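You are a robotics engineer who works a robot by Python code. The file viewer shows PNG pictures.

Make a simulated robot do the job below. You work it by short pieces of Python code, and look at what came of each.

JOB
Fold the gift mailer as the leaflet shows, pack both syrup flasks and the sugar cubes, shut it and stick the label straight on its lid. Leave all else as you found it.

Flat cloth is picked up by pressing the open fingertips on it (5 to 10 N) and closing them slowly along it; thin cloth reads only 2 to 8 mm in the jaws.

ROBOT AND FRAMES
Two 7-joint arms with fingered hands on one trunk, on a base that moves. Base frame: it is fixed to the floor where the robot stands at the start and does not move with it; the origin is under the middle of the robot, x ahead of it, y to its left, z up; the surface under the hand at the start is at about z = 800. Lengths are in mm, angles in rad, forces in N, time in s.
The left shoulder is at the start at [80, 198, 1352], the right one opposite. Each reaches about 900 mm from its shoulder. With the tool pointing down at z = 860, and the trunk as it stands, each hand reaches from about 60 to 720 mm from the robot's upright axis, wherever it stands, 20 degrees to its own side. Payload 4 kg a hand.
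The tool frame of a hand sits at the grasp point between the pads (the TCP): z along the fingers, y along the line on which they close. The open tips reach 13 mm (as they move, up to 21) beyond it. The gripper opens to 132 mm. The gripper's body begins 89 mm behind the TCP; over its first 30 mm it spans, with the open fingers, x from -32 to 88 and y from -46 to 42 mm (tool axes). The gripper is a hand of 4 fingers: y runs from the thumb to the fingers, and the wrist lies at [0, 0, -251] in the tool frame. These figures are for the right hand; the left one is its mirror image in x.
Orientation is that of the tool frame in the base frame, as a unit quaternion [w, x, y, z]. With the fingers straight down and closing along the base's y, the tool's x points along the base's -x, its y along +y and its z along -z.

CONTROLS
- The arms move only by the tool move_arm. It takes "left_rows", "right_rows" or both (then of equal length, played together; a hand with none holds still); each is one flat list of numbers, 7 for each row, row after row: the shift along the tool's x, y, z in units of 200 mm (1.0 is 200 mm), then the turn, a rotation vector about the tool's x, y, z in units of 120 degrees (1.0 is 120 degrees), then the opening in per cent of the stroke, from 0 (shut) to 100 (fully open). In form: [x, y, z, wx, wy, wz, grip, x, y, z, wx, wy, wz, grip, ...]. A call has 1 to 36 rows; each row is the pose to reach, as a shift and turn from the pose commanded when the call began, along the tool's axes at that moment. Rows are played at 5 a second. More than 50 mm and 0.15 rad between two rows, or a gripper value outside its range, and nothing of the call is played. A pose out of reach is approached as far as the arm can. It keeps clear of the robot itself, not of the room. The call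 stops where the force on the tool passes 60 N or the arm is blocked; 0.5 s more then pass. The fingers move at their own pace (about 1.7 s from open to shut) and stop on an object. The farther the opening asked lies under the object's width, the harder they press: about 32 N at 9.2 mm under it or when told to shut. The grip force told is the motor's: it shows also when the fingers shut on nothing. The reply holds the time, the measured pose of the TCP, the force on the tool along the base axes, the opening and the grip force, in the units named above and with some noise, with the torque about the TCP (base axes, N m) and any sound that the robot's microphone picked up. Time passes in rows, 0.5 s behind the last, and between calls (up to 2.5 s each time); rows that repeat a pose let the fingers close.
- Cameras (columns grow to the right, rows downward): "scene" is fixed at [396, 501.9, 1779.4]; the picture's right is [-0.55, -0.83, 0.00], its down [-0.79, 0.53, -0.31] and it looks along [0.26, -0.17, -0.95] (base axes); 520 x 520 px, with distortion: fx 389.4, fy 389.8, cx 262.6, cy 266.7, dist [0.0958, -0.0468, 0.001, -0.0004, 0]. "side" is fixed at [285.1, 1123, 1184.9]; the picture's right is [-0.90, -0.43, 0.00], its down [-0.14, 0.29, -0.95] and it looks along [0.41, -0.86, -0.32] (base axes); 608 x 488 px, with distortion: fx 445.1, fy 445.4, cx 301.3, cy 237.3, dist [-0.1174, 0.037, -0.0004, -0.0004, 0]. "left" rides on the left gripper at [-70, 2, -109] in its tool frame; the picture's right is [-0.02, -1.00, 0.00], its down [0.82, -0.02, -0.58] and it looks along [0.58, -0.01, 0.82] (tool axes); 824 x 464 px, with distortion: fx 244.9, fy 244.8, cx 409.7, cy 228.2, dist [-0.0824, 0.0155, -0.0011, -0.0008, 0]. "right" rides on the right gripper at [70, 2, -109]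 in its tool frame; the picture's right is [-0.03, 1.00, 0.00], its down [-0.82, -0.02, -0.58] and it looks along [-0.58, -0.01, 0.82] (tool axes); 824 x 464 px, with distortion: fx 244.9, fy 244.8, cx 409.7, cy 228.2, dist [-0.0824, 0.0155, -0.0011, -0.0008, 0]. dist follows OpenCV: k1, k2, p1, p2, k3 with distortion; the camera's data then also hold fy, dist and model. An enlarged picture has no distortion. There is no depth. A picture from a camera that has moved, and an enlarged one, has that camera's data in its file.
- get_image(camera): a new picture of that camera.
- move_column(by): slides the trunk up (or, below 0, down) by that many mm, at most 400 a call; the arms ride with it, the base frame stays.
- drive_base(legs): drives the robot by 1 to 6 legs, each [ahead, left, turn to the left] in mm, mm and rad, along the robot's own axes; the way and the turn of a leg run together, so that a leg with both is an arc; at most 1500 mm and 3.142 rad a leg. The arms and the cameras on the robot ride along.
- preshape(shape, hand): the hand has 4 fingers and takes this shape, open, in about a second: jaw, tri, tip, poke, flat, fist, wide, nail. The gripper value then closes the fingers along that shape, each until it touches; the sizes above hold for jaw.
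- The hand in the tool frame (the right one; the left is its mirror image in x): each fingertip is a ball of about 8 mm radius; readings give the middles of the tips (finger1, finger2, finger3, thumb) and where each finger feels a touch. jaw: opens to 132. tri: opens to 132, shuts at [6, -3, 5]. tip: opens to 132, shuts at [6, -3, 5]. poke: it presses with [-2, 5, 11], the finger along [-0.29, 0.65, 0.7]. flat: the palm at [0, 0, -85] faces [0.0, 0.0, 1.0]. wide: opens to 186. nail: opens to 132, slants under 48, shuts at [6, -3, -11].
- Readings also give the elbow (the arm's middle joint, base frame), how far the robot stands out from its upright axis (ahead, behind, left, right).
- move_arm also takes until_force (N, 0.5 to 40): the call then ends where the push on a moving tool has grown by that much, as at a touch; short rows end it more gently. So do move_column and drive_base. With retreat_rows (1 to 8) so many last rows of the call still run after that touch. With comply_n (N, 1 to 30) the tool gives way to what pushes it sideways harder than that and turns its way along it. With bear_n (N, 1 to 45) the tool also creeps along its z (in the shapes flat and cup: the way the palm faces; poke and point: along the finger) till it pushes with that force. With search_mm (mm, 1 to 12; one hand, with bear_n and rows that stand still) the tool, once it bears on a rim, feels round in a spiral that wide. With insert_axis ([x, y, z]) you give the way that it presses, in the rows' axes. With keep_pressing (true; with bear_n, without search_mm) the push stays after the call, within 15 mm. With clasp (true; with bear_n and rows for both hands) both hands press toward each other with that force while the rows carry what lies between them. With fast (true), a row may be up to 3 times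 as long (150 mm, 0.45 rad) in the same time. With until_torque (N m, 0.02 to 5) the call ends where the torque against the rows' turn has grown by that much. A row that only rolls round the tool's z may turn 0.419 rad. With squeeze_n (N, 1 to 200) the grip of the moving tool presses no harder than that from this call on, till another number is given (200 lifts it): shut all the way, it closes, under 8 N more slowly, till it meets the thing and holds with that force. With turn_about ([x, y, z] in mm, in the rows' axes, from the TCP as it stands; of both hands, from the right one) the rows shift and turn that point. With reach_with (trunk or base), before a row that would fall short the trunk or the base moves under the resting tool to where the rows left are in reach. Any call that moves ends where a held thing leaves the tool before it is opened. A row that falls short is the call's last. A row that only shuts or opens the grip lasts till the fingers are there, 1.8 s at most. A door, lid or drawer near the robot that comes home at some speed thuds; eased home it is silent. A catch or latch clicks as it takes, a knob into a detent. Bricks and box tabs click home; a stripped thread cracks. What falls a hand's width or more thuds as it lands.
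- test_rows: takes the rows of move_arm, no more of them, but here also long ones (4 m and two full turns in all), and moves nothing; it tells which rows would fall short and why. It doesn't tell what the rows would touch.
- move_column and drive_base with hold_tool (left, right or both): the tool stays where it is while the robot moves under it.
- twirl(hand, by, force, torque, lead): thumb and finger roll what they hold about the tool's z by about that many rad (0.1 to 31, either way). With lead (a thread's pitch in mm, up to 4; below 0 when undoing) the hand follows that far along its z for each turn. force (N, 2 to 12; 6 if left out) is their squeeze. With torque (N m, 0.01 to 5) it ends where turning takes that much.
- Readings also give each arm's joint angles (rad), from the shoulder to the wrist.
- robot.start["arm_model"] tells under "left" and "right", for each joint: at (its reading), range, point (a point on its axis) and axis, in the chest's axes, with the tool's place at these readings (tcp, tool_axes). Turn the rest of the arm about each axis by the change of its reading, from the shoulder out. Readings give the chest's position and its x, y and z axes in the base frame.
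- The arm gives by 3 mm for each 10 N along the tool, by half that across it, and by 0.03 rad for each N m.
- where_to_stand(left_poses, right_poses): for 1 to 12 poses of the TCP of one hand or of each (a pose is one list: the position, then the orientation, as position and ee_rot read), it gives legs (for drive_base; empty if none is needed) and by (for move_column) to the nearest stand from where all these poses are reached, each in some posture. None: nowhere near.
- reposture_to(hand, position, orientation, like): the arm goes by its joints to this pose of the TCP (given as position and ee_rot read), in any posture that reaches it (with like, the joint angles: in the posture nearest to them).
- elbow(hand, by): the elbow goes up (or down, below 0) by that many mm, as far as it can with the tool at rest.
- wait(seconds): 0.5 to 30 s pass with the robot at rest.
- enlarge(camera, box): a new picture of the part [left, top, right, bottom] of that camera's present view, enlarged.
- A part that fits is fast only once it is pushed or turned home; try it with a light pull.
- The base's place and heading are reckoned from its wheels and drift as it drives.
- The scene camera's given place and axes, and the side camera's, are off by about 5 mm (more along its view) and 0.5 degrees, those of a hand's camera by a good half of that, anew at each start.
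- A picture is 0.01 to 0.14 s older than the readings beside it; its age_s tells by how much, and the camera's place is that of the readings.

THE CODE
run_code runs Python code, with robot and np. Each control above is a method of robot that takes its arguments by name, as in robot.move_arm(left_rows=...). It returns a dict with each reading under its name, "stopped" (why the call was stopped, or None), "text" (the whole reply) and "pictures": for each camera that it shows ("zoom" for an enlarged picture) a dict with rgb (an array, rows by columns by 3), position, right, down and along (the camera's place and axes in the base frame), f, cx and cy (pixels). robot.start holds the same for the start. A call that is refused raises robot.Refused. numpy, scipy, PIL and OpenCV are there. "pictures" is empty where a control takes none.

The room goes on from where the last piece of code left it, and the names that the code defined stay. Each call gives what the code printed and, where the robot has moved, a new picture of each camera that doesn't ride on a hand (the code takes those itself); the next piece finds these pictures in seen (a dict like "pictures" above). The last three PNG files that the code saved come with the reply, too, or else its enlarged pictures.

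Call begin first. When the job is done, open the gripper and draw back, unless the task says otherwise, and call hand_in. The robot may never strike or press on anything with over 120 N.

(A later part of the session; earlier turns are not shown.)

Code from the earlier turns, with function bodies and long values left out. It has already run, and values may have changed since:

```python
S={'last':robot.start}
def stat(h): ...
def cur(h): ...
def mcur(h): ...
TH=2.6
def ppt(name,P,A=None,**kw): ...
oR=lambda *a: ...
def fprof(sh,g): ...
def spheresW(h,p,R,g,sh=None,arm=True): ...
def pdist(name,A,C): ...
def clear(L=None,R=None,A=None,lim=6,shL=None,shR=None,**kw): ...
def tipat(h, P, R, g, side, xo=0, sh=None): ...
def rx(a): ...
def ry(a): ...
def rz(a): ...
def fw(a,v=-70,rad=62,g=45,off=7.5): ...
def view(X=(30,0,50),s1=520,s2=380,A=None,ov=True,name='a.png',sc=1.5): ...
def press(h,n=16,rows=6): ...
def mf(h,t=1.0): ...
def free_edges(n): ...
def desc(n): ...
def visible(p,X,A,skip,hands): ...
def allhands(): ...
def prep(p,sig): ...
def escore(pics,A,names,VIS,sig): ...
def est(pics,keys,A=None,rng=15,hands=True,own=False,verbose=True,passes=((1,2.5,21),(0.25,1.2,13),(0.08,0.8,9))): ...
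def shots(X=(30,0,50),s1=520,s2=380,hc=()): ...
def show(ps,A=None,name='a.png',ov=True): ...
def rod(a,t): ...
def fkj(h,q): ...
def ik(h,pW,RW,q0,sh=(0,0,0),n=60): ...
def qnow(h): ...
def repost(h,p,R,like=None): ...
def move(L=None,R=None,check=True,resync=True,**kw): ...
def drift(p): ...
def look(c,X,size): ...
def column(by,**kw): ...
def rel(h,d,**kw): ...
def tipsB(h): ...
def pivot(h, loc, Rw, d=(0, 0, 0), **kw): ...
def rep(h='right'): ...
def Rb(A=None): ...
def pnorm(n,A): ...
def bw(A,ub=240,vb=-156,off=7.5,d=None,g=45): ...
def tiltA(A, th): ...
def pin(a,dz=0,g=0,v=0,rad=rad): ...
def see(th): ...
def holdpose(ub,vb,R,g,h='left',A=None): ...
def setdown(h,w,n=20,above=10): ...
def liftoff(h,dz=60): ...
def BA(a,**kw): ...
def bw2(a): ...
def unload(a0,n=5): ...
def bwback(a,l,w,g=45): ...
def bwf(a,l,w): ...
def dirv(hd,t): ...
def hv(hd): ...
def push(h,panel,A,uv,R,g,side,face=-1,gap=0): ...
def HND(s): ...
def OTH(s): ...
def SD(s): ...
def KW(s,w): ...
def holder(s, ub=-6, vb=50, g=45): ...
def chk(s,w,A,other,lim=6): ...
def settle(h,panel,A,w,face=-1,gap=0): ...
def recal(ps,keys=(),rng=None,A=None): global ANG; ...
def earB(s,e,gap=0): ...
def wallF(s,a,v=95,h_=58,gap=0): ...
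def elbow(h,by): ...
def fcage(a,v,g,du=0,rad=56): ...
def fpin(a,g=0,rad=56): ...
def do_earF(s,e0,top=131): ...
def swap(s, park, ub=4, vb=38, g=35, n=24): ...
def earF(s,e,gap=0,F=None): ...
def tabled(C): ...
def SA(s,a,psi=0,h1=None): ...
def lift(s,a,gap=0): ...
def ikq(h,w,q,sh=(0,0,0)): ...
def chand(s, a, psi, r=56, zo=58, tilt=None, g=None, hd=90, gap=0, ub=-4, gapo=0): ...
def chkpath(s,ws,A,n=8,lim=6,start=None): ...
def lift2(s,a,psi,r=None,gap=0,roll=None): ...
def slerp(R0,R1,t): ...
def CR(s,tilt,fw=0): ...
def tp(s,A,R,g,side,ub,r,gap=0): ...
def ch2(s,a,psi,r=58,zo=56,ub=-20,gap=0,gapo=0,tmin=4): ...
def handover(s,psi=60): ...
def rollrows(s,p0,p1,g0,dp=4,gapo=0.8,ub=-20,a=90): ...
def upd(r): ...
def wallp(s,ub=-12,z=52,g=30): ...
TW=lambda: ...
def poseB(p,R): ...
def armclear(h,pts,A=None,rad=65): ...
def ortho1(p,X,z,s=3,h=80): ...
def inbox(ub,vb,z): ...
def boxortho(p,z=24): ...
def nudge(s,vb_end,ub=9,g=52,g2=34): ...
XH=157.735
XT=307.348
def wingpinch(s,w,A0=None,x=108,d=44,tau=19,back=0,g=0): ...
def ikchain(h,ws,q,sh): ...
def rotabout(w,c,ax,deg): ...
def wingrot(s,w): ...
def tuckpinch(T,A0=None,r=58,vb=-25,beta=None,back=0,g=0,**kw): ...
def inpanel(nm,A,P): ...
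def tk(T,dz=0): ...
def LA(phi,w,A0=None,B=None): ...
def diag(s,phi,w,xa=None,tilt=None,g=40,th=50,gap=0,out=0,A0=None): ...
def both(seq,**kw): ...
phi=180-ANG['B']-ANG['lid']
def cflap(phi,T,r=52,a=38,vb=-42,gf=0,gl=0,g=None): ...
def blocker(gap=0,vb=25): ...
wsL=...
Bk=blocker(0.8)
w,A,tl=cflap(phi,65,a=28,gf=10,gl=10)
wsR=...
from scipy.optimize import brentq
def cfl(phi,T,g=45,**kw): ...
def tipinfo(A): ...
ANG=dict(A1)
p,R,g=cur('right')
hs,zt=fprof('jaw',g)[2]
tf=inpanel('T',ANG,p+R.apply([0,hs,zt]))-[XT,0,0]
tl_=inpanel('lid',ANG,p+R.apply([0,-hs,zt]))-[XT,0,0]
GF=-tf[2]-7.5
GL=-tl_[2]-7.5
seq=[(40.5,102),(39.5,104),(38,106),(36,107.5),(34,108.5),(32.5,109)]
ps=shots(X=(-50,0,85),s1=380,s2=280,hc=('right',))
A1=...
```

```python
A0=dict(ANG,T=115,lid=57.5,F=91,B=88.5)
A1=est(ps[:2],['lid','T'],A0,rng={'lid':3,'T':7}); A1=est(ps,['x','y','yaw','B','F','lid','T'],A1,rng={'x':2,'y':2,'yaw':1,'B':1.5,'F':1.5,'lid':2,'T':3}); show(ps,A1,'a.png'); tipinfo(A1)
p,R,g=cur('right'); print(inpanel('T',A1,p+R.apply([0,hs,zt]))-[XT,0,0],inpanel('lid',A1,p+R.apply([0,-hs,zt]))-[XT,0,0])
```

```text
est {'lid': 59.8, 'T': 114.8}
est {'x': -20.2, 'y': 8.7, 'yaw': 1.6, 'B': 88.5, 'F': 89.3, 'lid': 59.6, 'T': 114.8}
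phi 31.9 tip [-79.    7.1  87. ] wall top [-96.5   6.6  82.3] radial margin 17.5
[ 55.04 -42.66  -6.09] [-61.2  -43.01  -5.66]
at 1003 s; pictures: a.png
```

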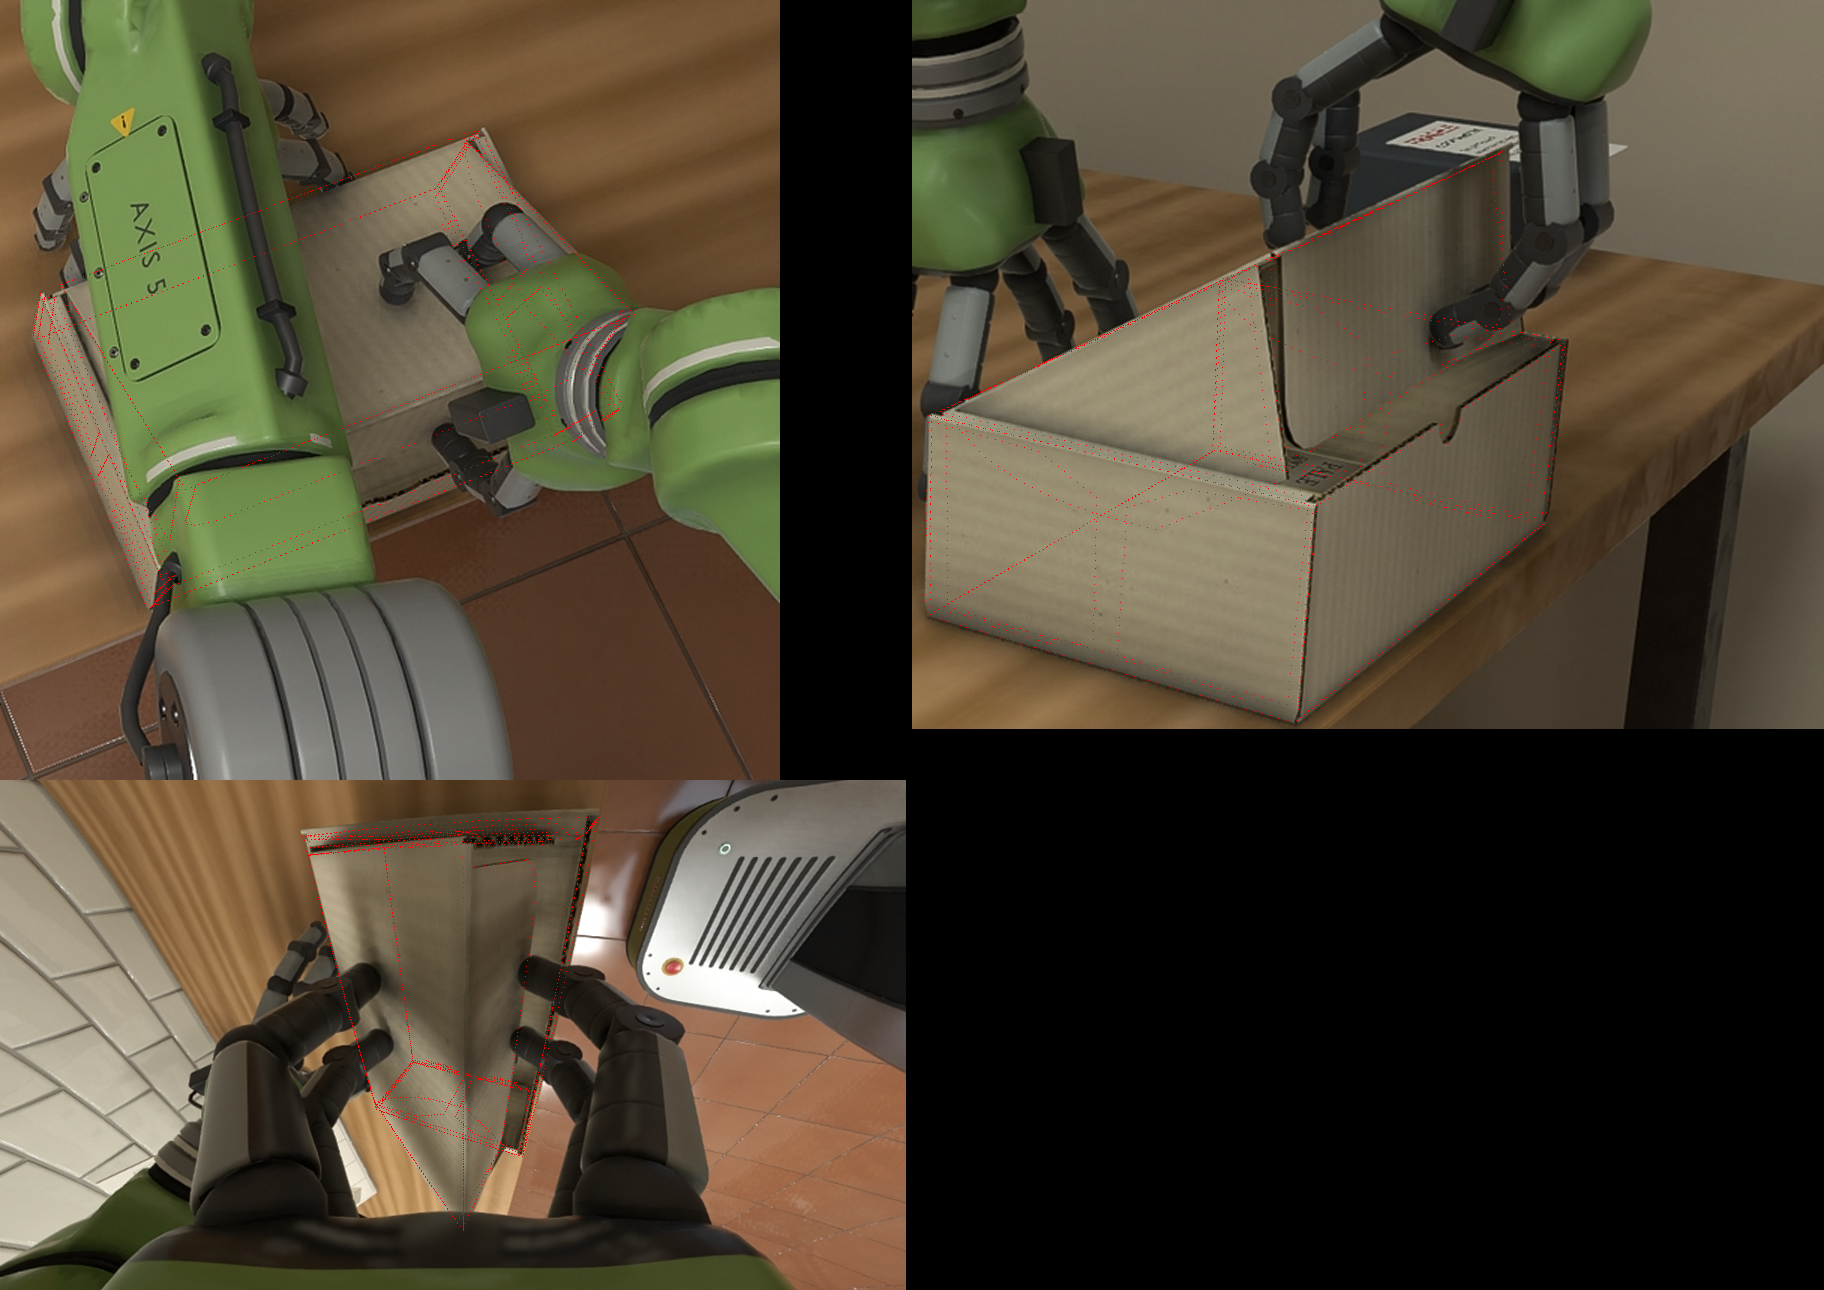

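```python
ANG=dict(A1,F=90.5)
seq=[(31,112,54),(29,109.5,52),(27,107.5,50),(25,105.5,47),(23,104,44)]
ws=[cfl(p_,T,gf=-1.4,gl=-1.8,r=r_) for p_,T,r_ in seq]
print(clear(R=ws[-1],A=dict(ANG,lid=180-23-ANG['B'],T=104),lim=5))
move(R=ws,step=2,ang=0.04,resync=False); print(mf('right'),mf('left'))
ps=shots(X=(-50,0,85),s1=380,s2=280,hc=('right',)); A1=est(ps[:2],['lid','T'],dict(ANG,T=104,lid=68.5),rng={'lid':2.5,'T':4}); show(ps,A1,'b.png'); tipinfo(A1)
p,R,g=cur('right'); Lp=p+R.apply([0,-hs,zt]); tl0=np.degrees(np.arcsin(R.apply([0,0,1])[0])); print(tl0)
ws=[]
for tl in np.linspace(tl0,2,9)[1:]: Rk=Rb()*oR(270,tl,0); ws.append((tipat('right',Lp,Rk,g,-1),Rk,g))
move(R=ws,step=4,ang=0.05,resync=False); print(mf('right'),S['last'].get('right_touch'))
ps=shots(X=(-50,0,85),s1=380,s2=280,hc=('right',)); A1=est(ps[:2],['lid','T'],dict(A1,T=102),rng={'lid':2.5,'T':4}); show(ps,A1,'a.png'); tipinfo(A1)
```

```text
['R.dist--lid 4', 'R.tip--lid -2', 'R.dist+-T 4', 'R.tip+-T -1']
R p [-59.3  -36.03 117.04] err [-0.49 -1.64  0.7 ] aerr 0.007 F [-0.15  1.41  2.4 ] w 58.2 gf 0.0 q [-0.46 -0.5   1.    1.43  0.48 -1.95 -2.1 ]
[-0.31  0.14  1.96] [ 0.36 -0.2   0.12]
est {'lid': 71.8, 'T': 101.3}
phi 19.7 tip [-94.4   6.7  58.7] wall top [-94.9   6.6  82.3] radial margin -1.4
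20.39326610181505
R p [-59.32 -36.34 128.84] err [ 0.19 -1.93  0.42] aerr 0.009 F [1.24 0.82 2.4 ] w 59.2 gf 0.0 q [-0.38 -0.3   1.18  1.03  0.87 -2.37 -1.9 ]
[1.53 1.28 1.9 ] [None, None, [-20.5, -38.8, 14.2], [19.0, -34.7, 11.5]]
est {'lid': 75.2, 'T': 97.7}
phi 16.3 tip [-97.4   6.6  50.4] wall top [-94.9   6.6  82.3] radial margin -5.7
at 1011 s; pictures: scene, side, b.png, a.png
```

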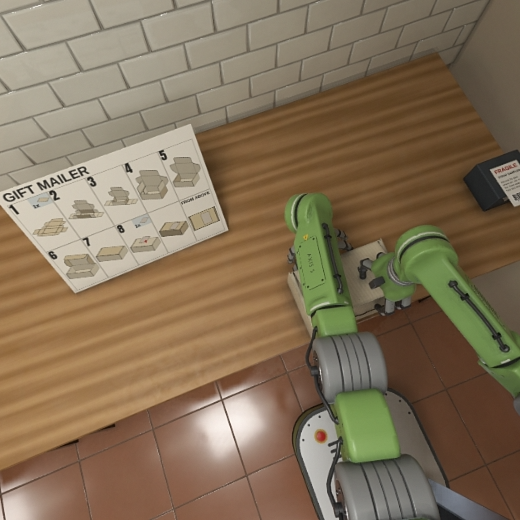

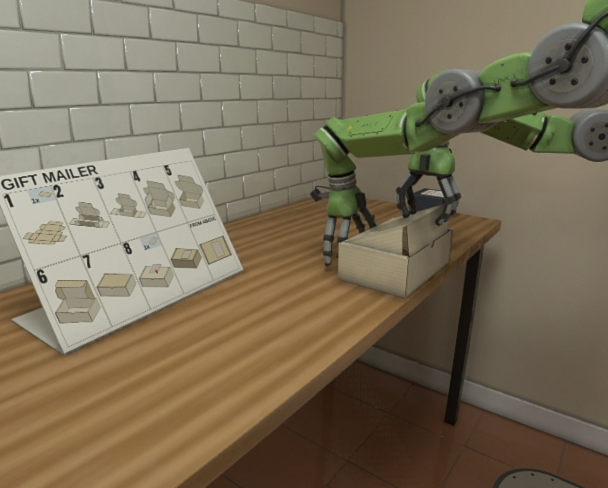

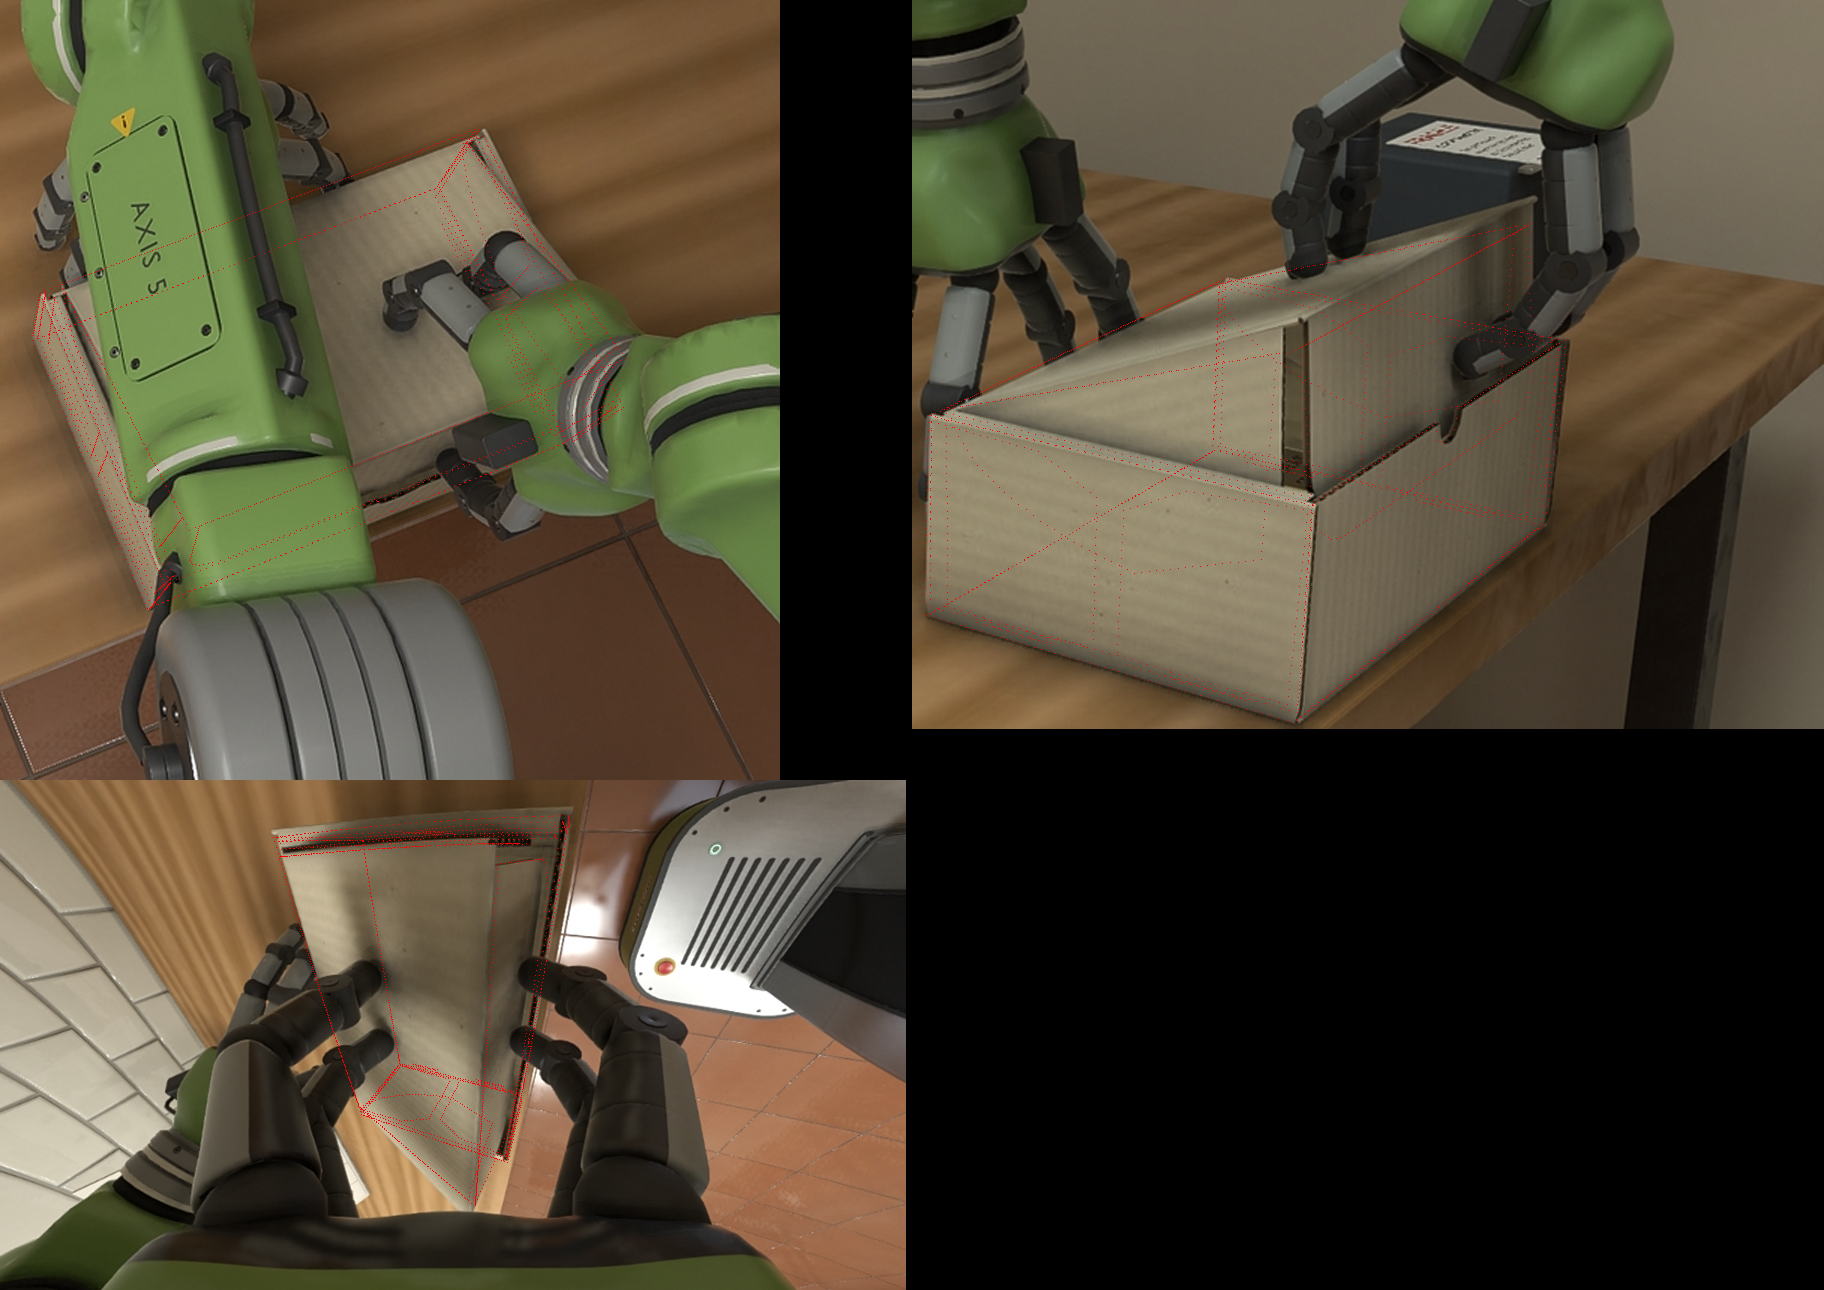

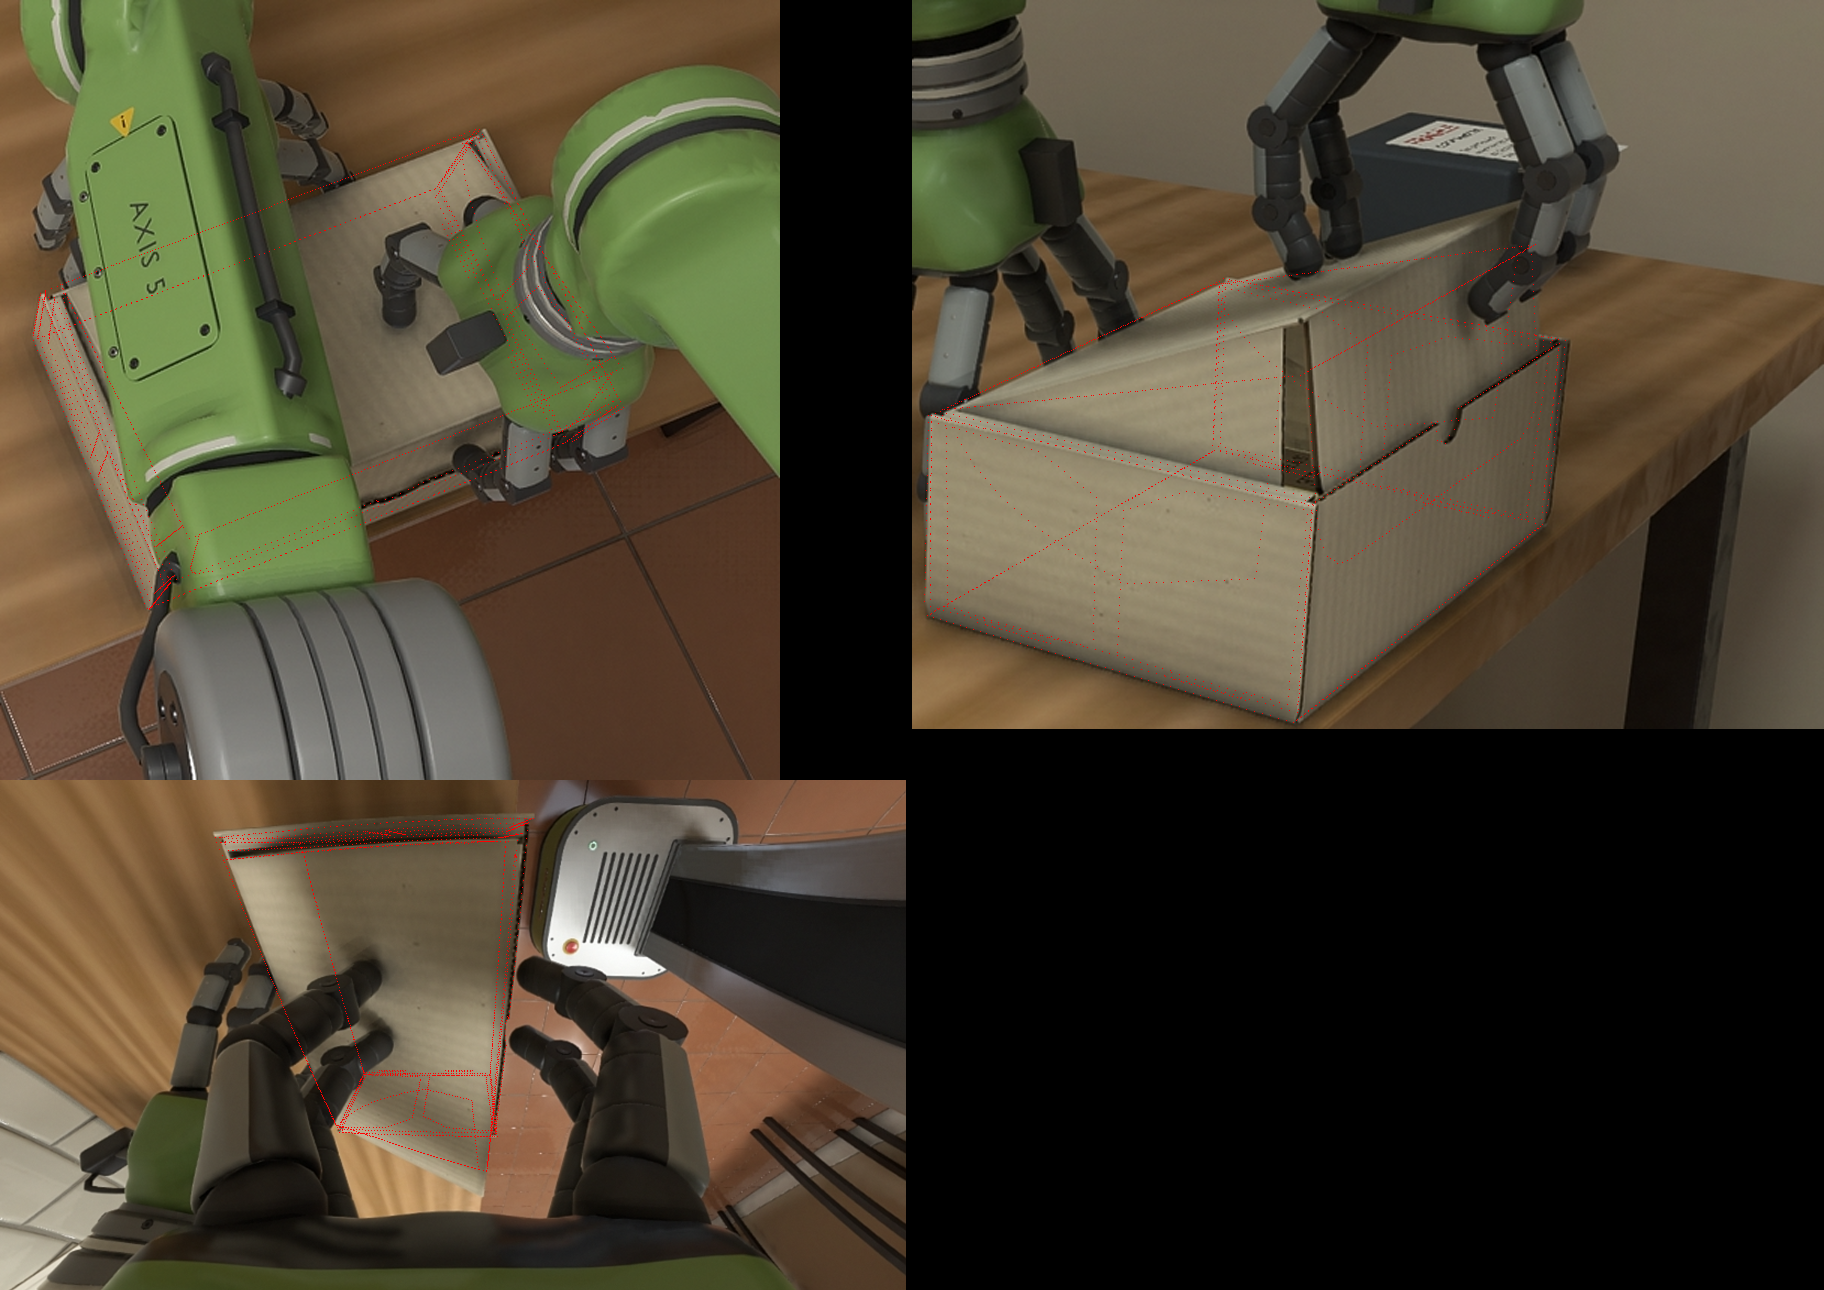

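```python
import inspect
ANG.update(lid=68.5,T=101)
ps=shots((-20,8,60),420,340,('left','right')); show(ps,ANG,'a.png'); show(ps,ANG,'b.png',ov=False)
stat('left');stat('right'); print(S['last']['text'])
```

```text
L p [84.41 33.59 40.24] err [ 0.83  1.18 -1.76] aerr 0.008 F [-0.48  0.7  -0.1 ] w 132.0 gf 0.1 q [-0.23  0.62  0.46  0.33  0.75 -1.71  2.28]
R p [-59.54 -36.71 128.34] err [-0.03 -2.3  -0.08] aerr 0.009 F [1.84 0.87 1.8 ] w 59.2 gf 0.0 q [-0.38 -0.3   1.18  1.03  0.87 -2.37 -1.9 ]
time_s: 1010.9
left_position: [592.8, 183.6, 842.1]
left_ee_rot: [-0.045, 0.12, 0.986, -0.103]
left_contact_force: [-0.3, 0.8, -0.1]
left_mean force: [0.08, 0.2, -0.32]
left_torque: [0.03, 0.01, 0.04]
left_width: 132.0
left_grip_force: 0.1
left_shape: jaw
left_fingertips: [[-17.8, 73.4, 6.1], [17.7, 73.7, 5.9], [18.0, -74.2, 5.0], [-18.0, -75.1, 6.3]]
left_joint angles: [-0.227, 0.62, 0.459, 0.332, 0.749, -1.712, 2.283]
left_elbow: [350.5, 364.3, 1171.7]
right_position: [436.1, 150.3, 930.2]
right_ee_rot: [0.012, -0.625, 0.78, -0.018]
right_contact_force: [2.0, 0.4, 1.8]
right_mean force: [1.79, 0.87, 1.9]
right_torque: [0.0, -0.14, 0.02]
right_width: 59.2
right_grip_force: 0.0
right_shape: jaw
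right_fingertips: [[17.9, 36.9, 4.6], [-17.3, 37.8, 4.0], [-17.8, -37.8, 5.2], [19.3, -37.9, 5.6]]
right_touch: [-, -, [-20.5, -38.8, 14.2], [19.0, -34.7, 11.5]]
right_joint angles: [-0.38, -0.305, 1.182, 1.026, 0.867, -2.368, -1.899]
right_elbow: [125.5, 111.4, 1116.2]
trunk travel left (down, up): [-767.0, 73.0]
robot x, y, heading: [-5.8, 308.2, -0.241]
stands out: [714.0, 275.0, 279.0, 289.0]
chest position: [-1.5, 309.5, 1357.4]
chest axes: [[0.9717, -0.2362, -0.0028], [0.2362, 0.9717, -0.0001], [0.0027, -0.0006, 1.0]]
stops so far: 6
at 1011 s; pictures: a.png, b.png
```

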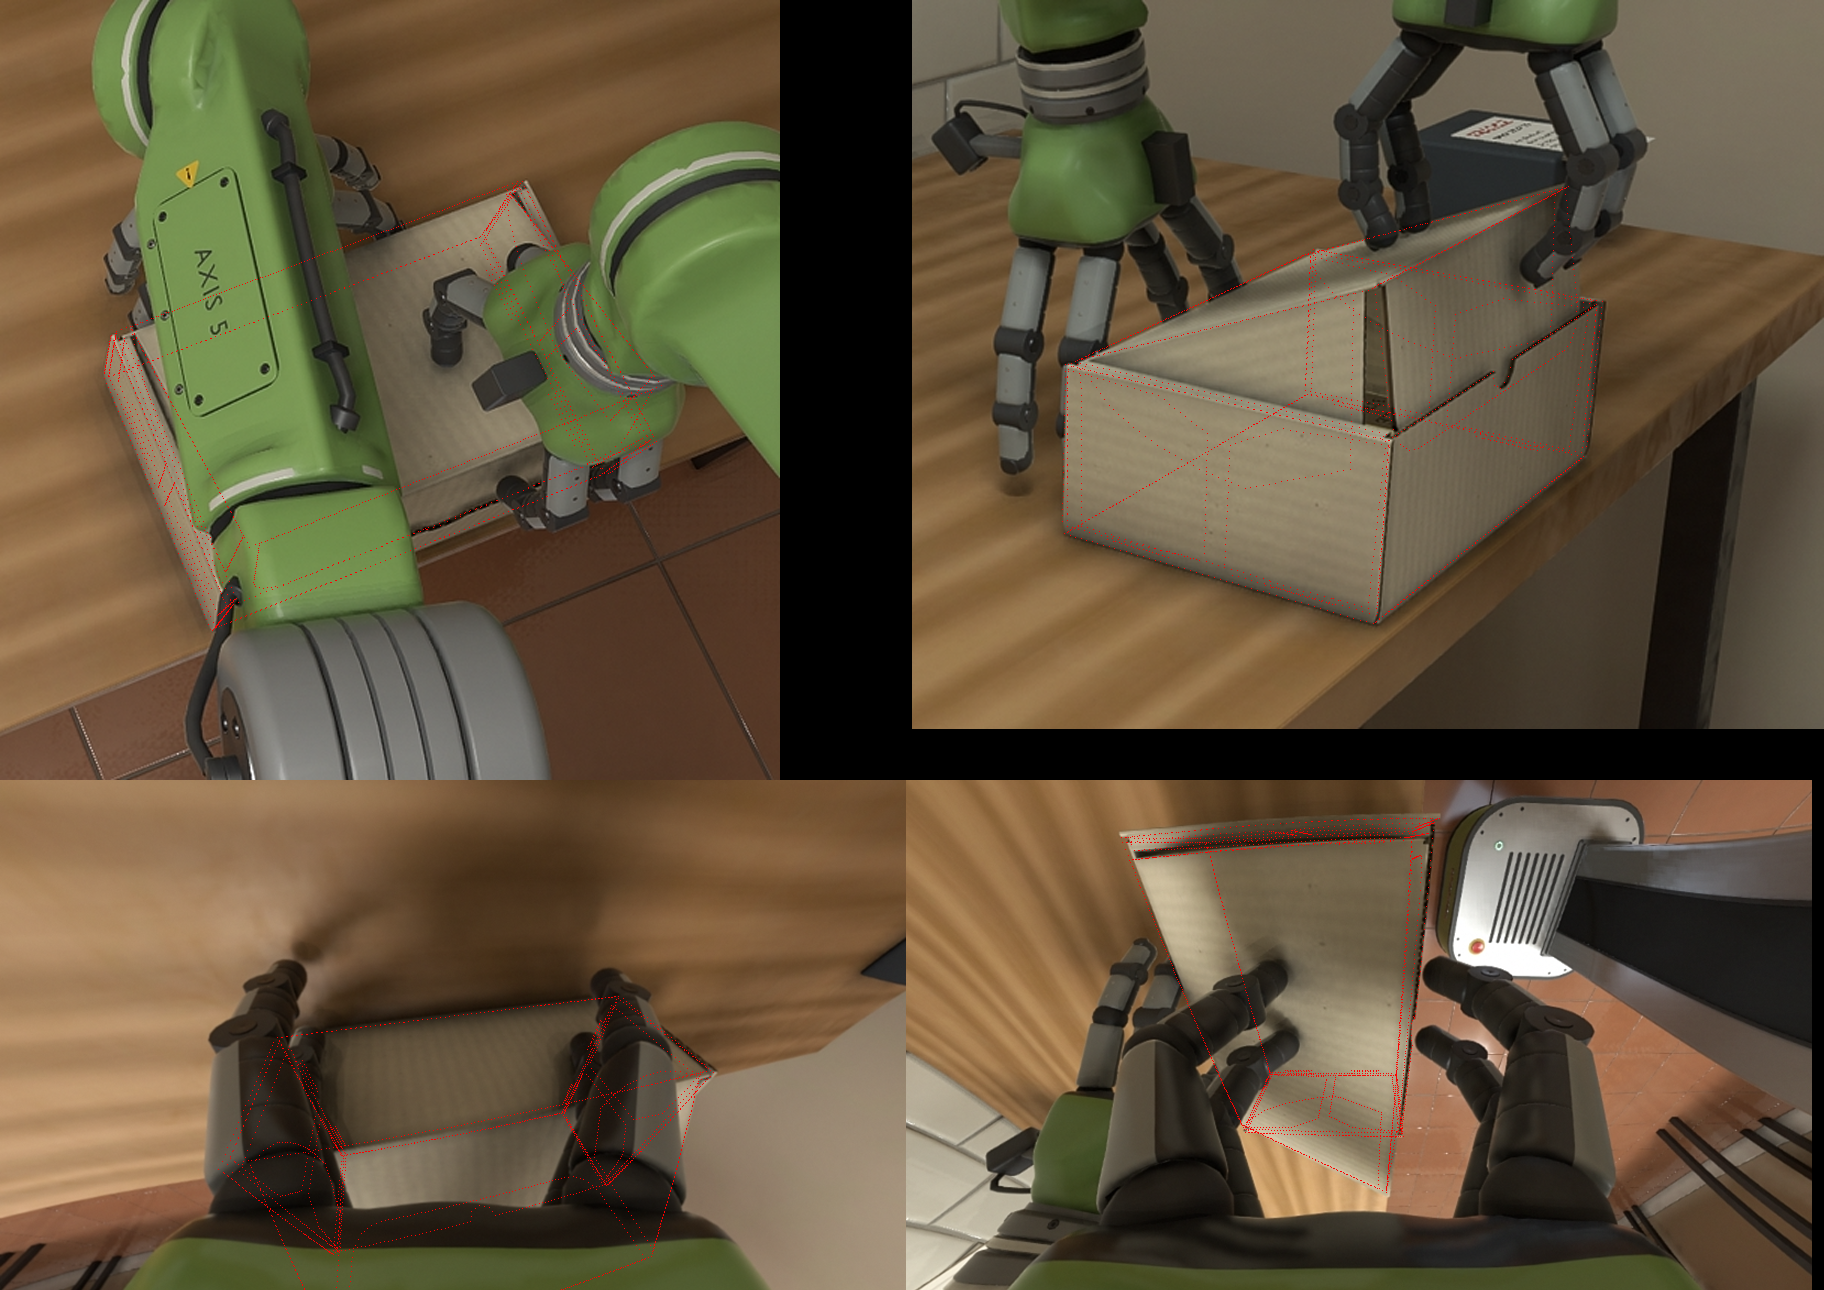

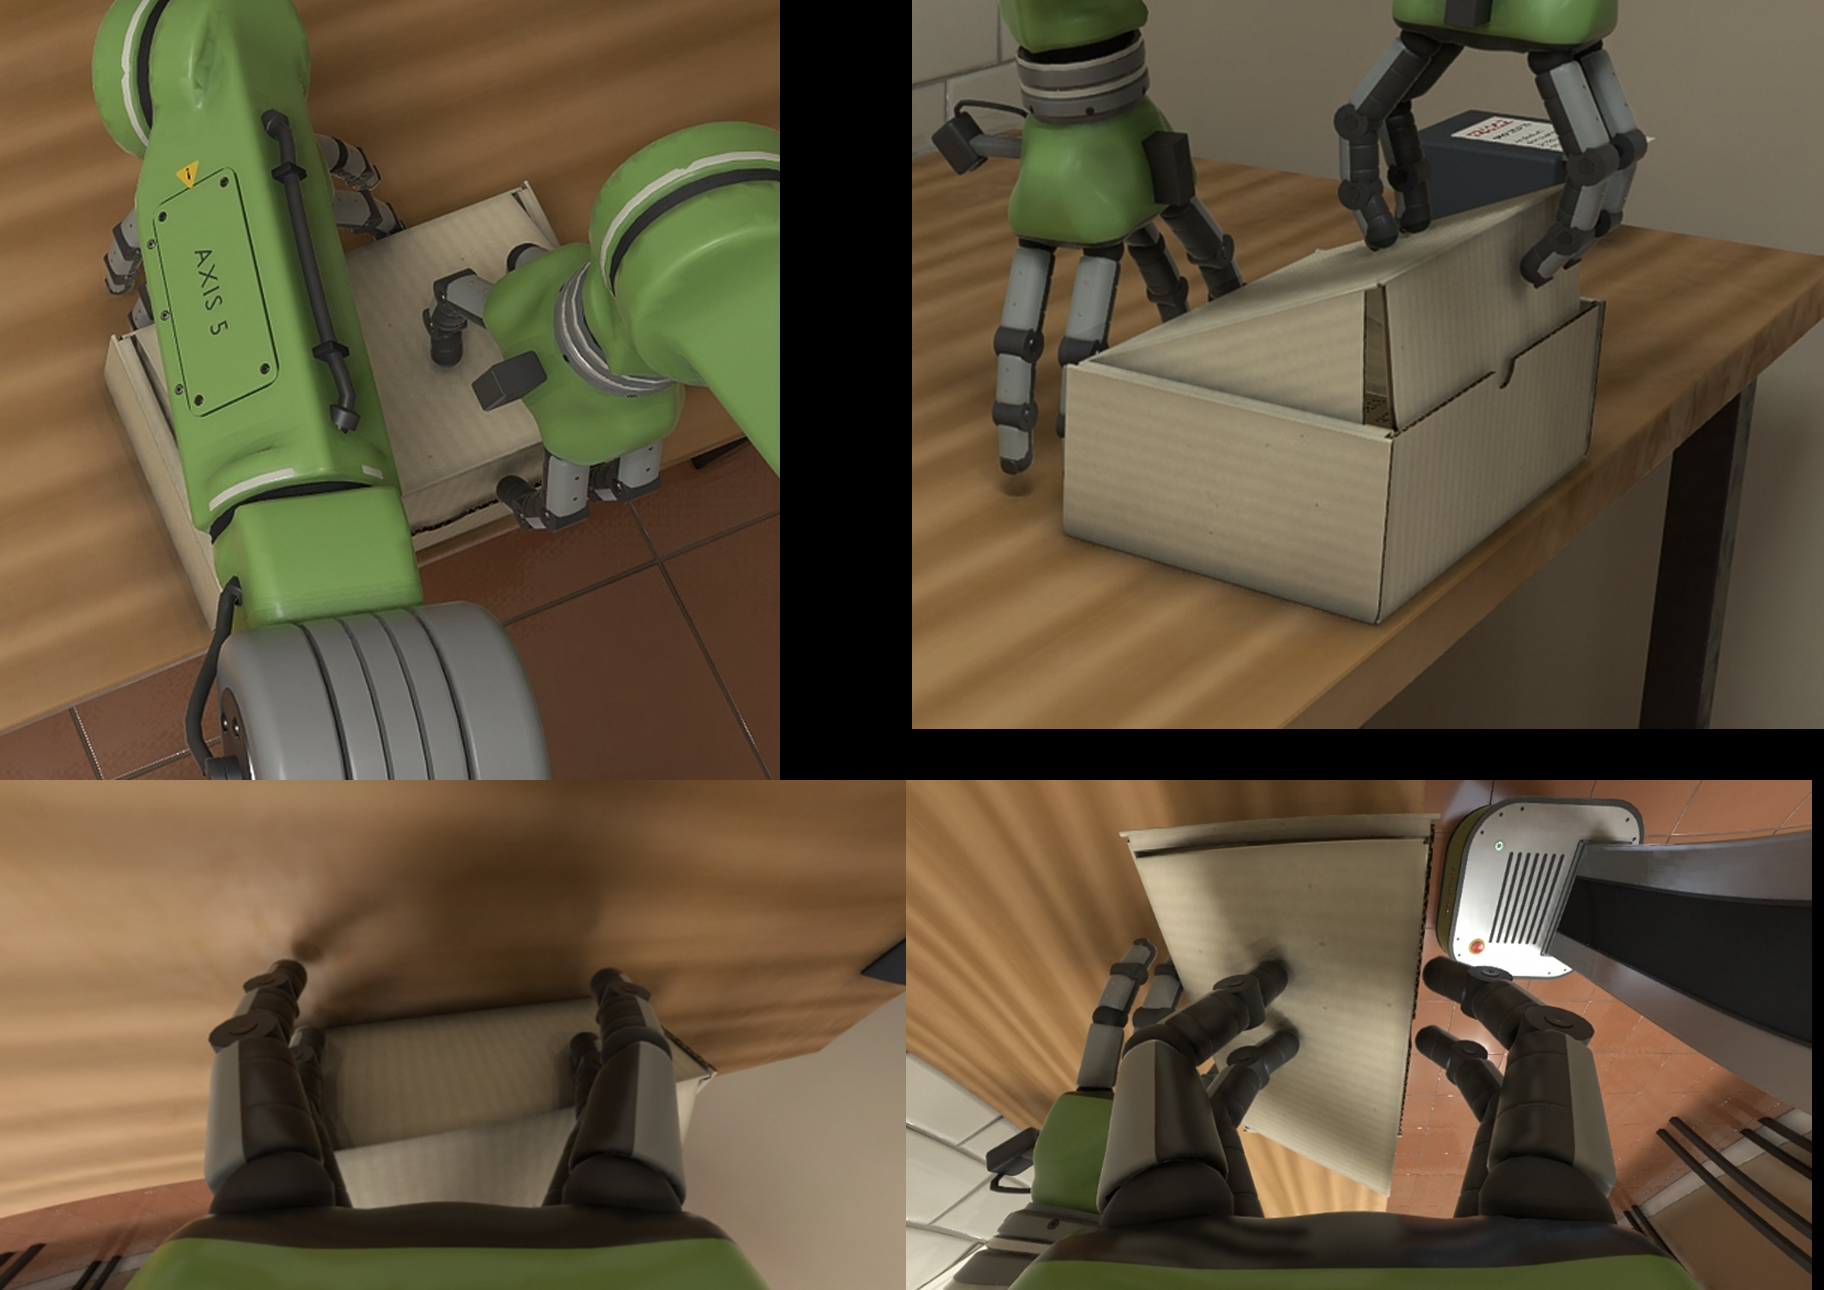

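```python
p,R,g=mcur('right') if len(mcur('right'))==3 else (*mcur('right'),45)
t=fprof('jaw',45)[2]; print(t)
P0=p+R.apply([0,-t[0],t[1]]); print('tip',P0,'in lid',inpanel('lid',ANG,P0))
Q=inpanel('lid',ANG,P0)
def lidw(a,tl):
    A=dict(ANG,lid=a); P=ppt('lid',Q,A); Rr=Rb()*oR(270,tl,0)
    return (tipat('right',P,Rr,45,-1),Rr,45)
for a,tl in[(68.5,2),(74,0),(80,-2),(86,-4),(91.5,-5)]:
    w=lidw(a,tl); print(a,w[0],clear(R=w,A=dict(ANG,lid=a,T=101-(a-68.5)*0.5),lim=6))
r=move(R=[lidw(72,1),lidw(76,0),lidw(80,-2)],step=4,until_force=6); print(mf('right',0.6))
ps=shots((-20,8,60),420,340); show(ps,dict(ANG,lid=80,T=96),'a.png')
```

```text
[37.46  5.16]
tip [-21.9  -35.78 124.81] in lid [249.59 -44.4   -5.89]
68.5 [-59.51 -36.8  128.65] ['R.dist--lid 4', 'R.tip--lid -2', 'R.tip+-T 6']
74 [-63.05 -36.9  121.93] ['R.dist--lid 4', 'R.tip--lid -2']
80 [-65.98 -36.98 114.12] ['R.dist--lid 3', 'R.tip--lid -2']
86 [-67.9  -37.03 106.02] ['R.dist--lid 3', 'R.tip--lid -2']
91.5 [-68.87 -37.06  97.89] ['R.dist--lid 2', 'R.tip--lid -2']
R p [-65.02 -38.28 114.14] err [ 0.96 -1.3   0.03] aerr 0.009 F [ 1.89 -0.15  1.8 ] w 59.1 gf 0.1 q [-0.36 -0.27  1.17  0.95  0.91 -2.39 -1.89]
[ 1.38 -0.26  2.68]
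at 1013 s; pictures: scene, side, a.png
```

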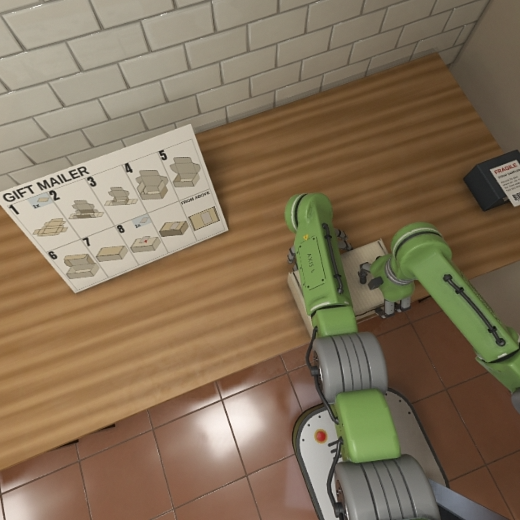

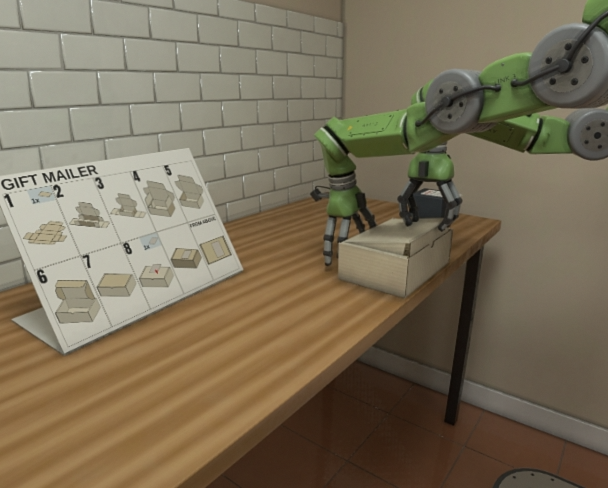

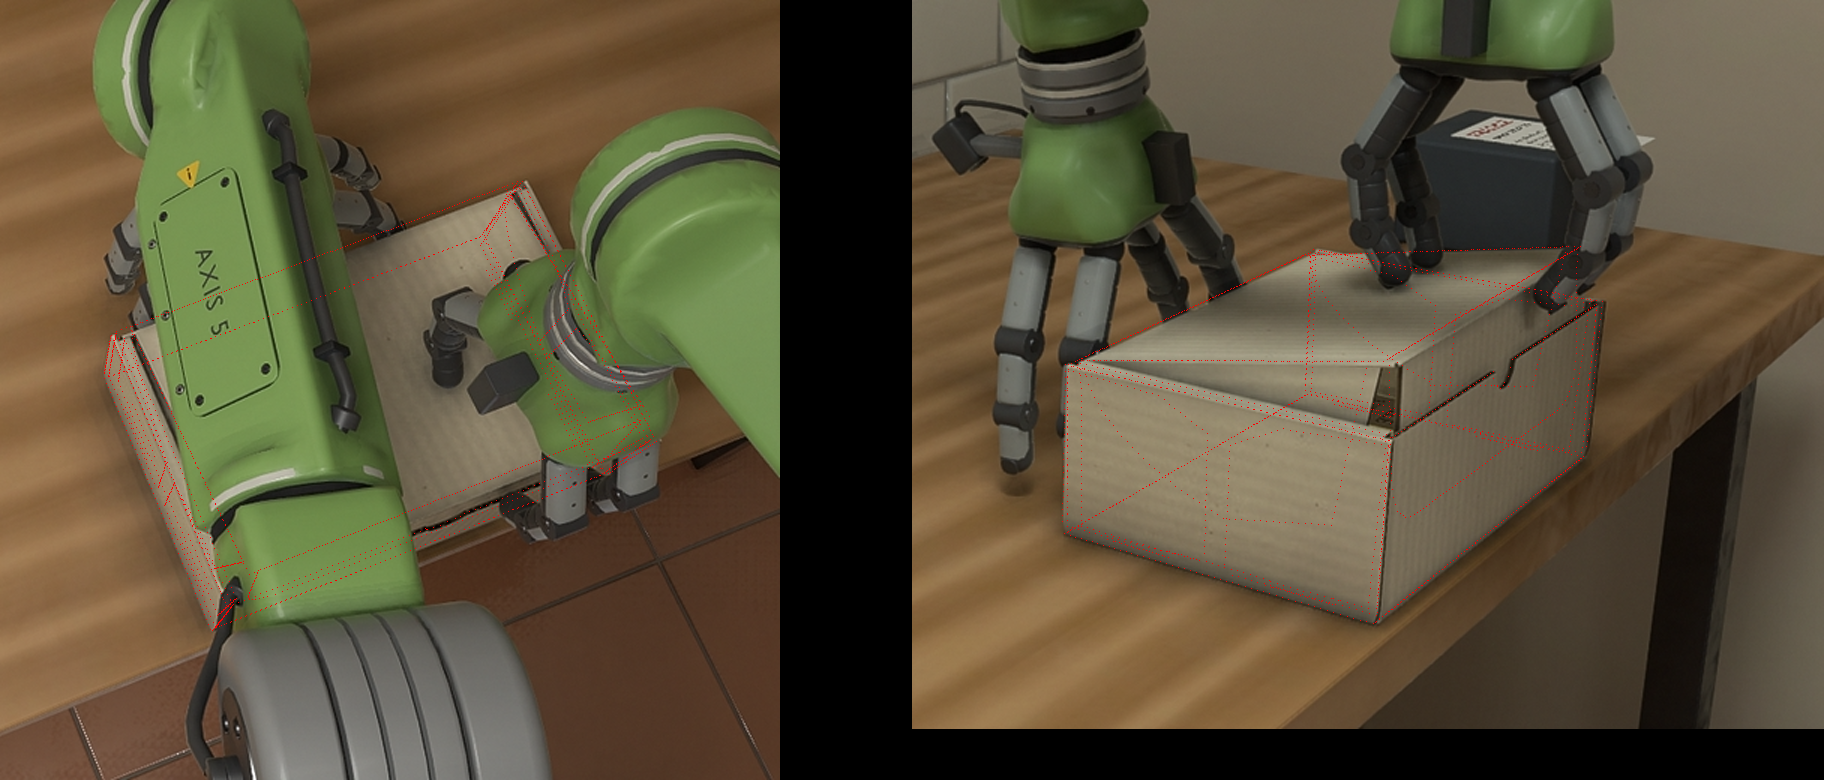

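```python
r=move(R=[lidw(84,-3),lidw(88,-4),lidw(91,-5)],step=3,until_force=6); print(mf('right',0.6))
ps=shots((-20,8,60),420,340,('right',)); show(ps,dict(ANG,lid=91,T=90),'a.png',ov=False)
```

```text
R p [-68.22 -35.37  98.74] err [0.58 1.69 0.05] aerr 0.008 F [ 1.24 -1.24  2.8 ] w 59.1 gf 0.1 q [-0.36 -0.23  1.14  0.9   0.93 -2.39 -1.9 ]
[ 0.84 -0.03  3.03]
at 1015 s; pictures: scene, side, a.png
```

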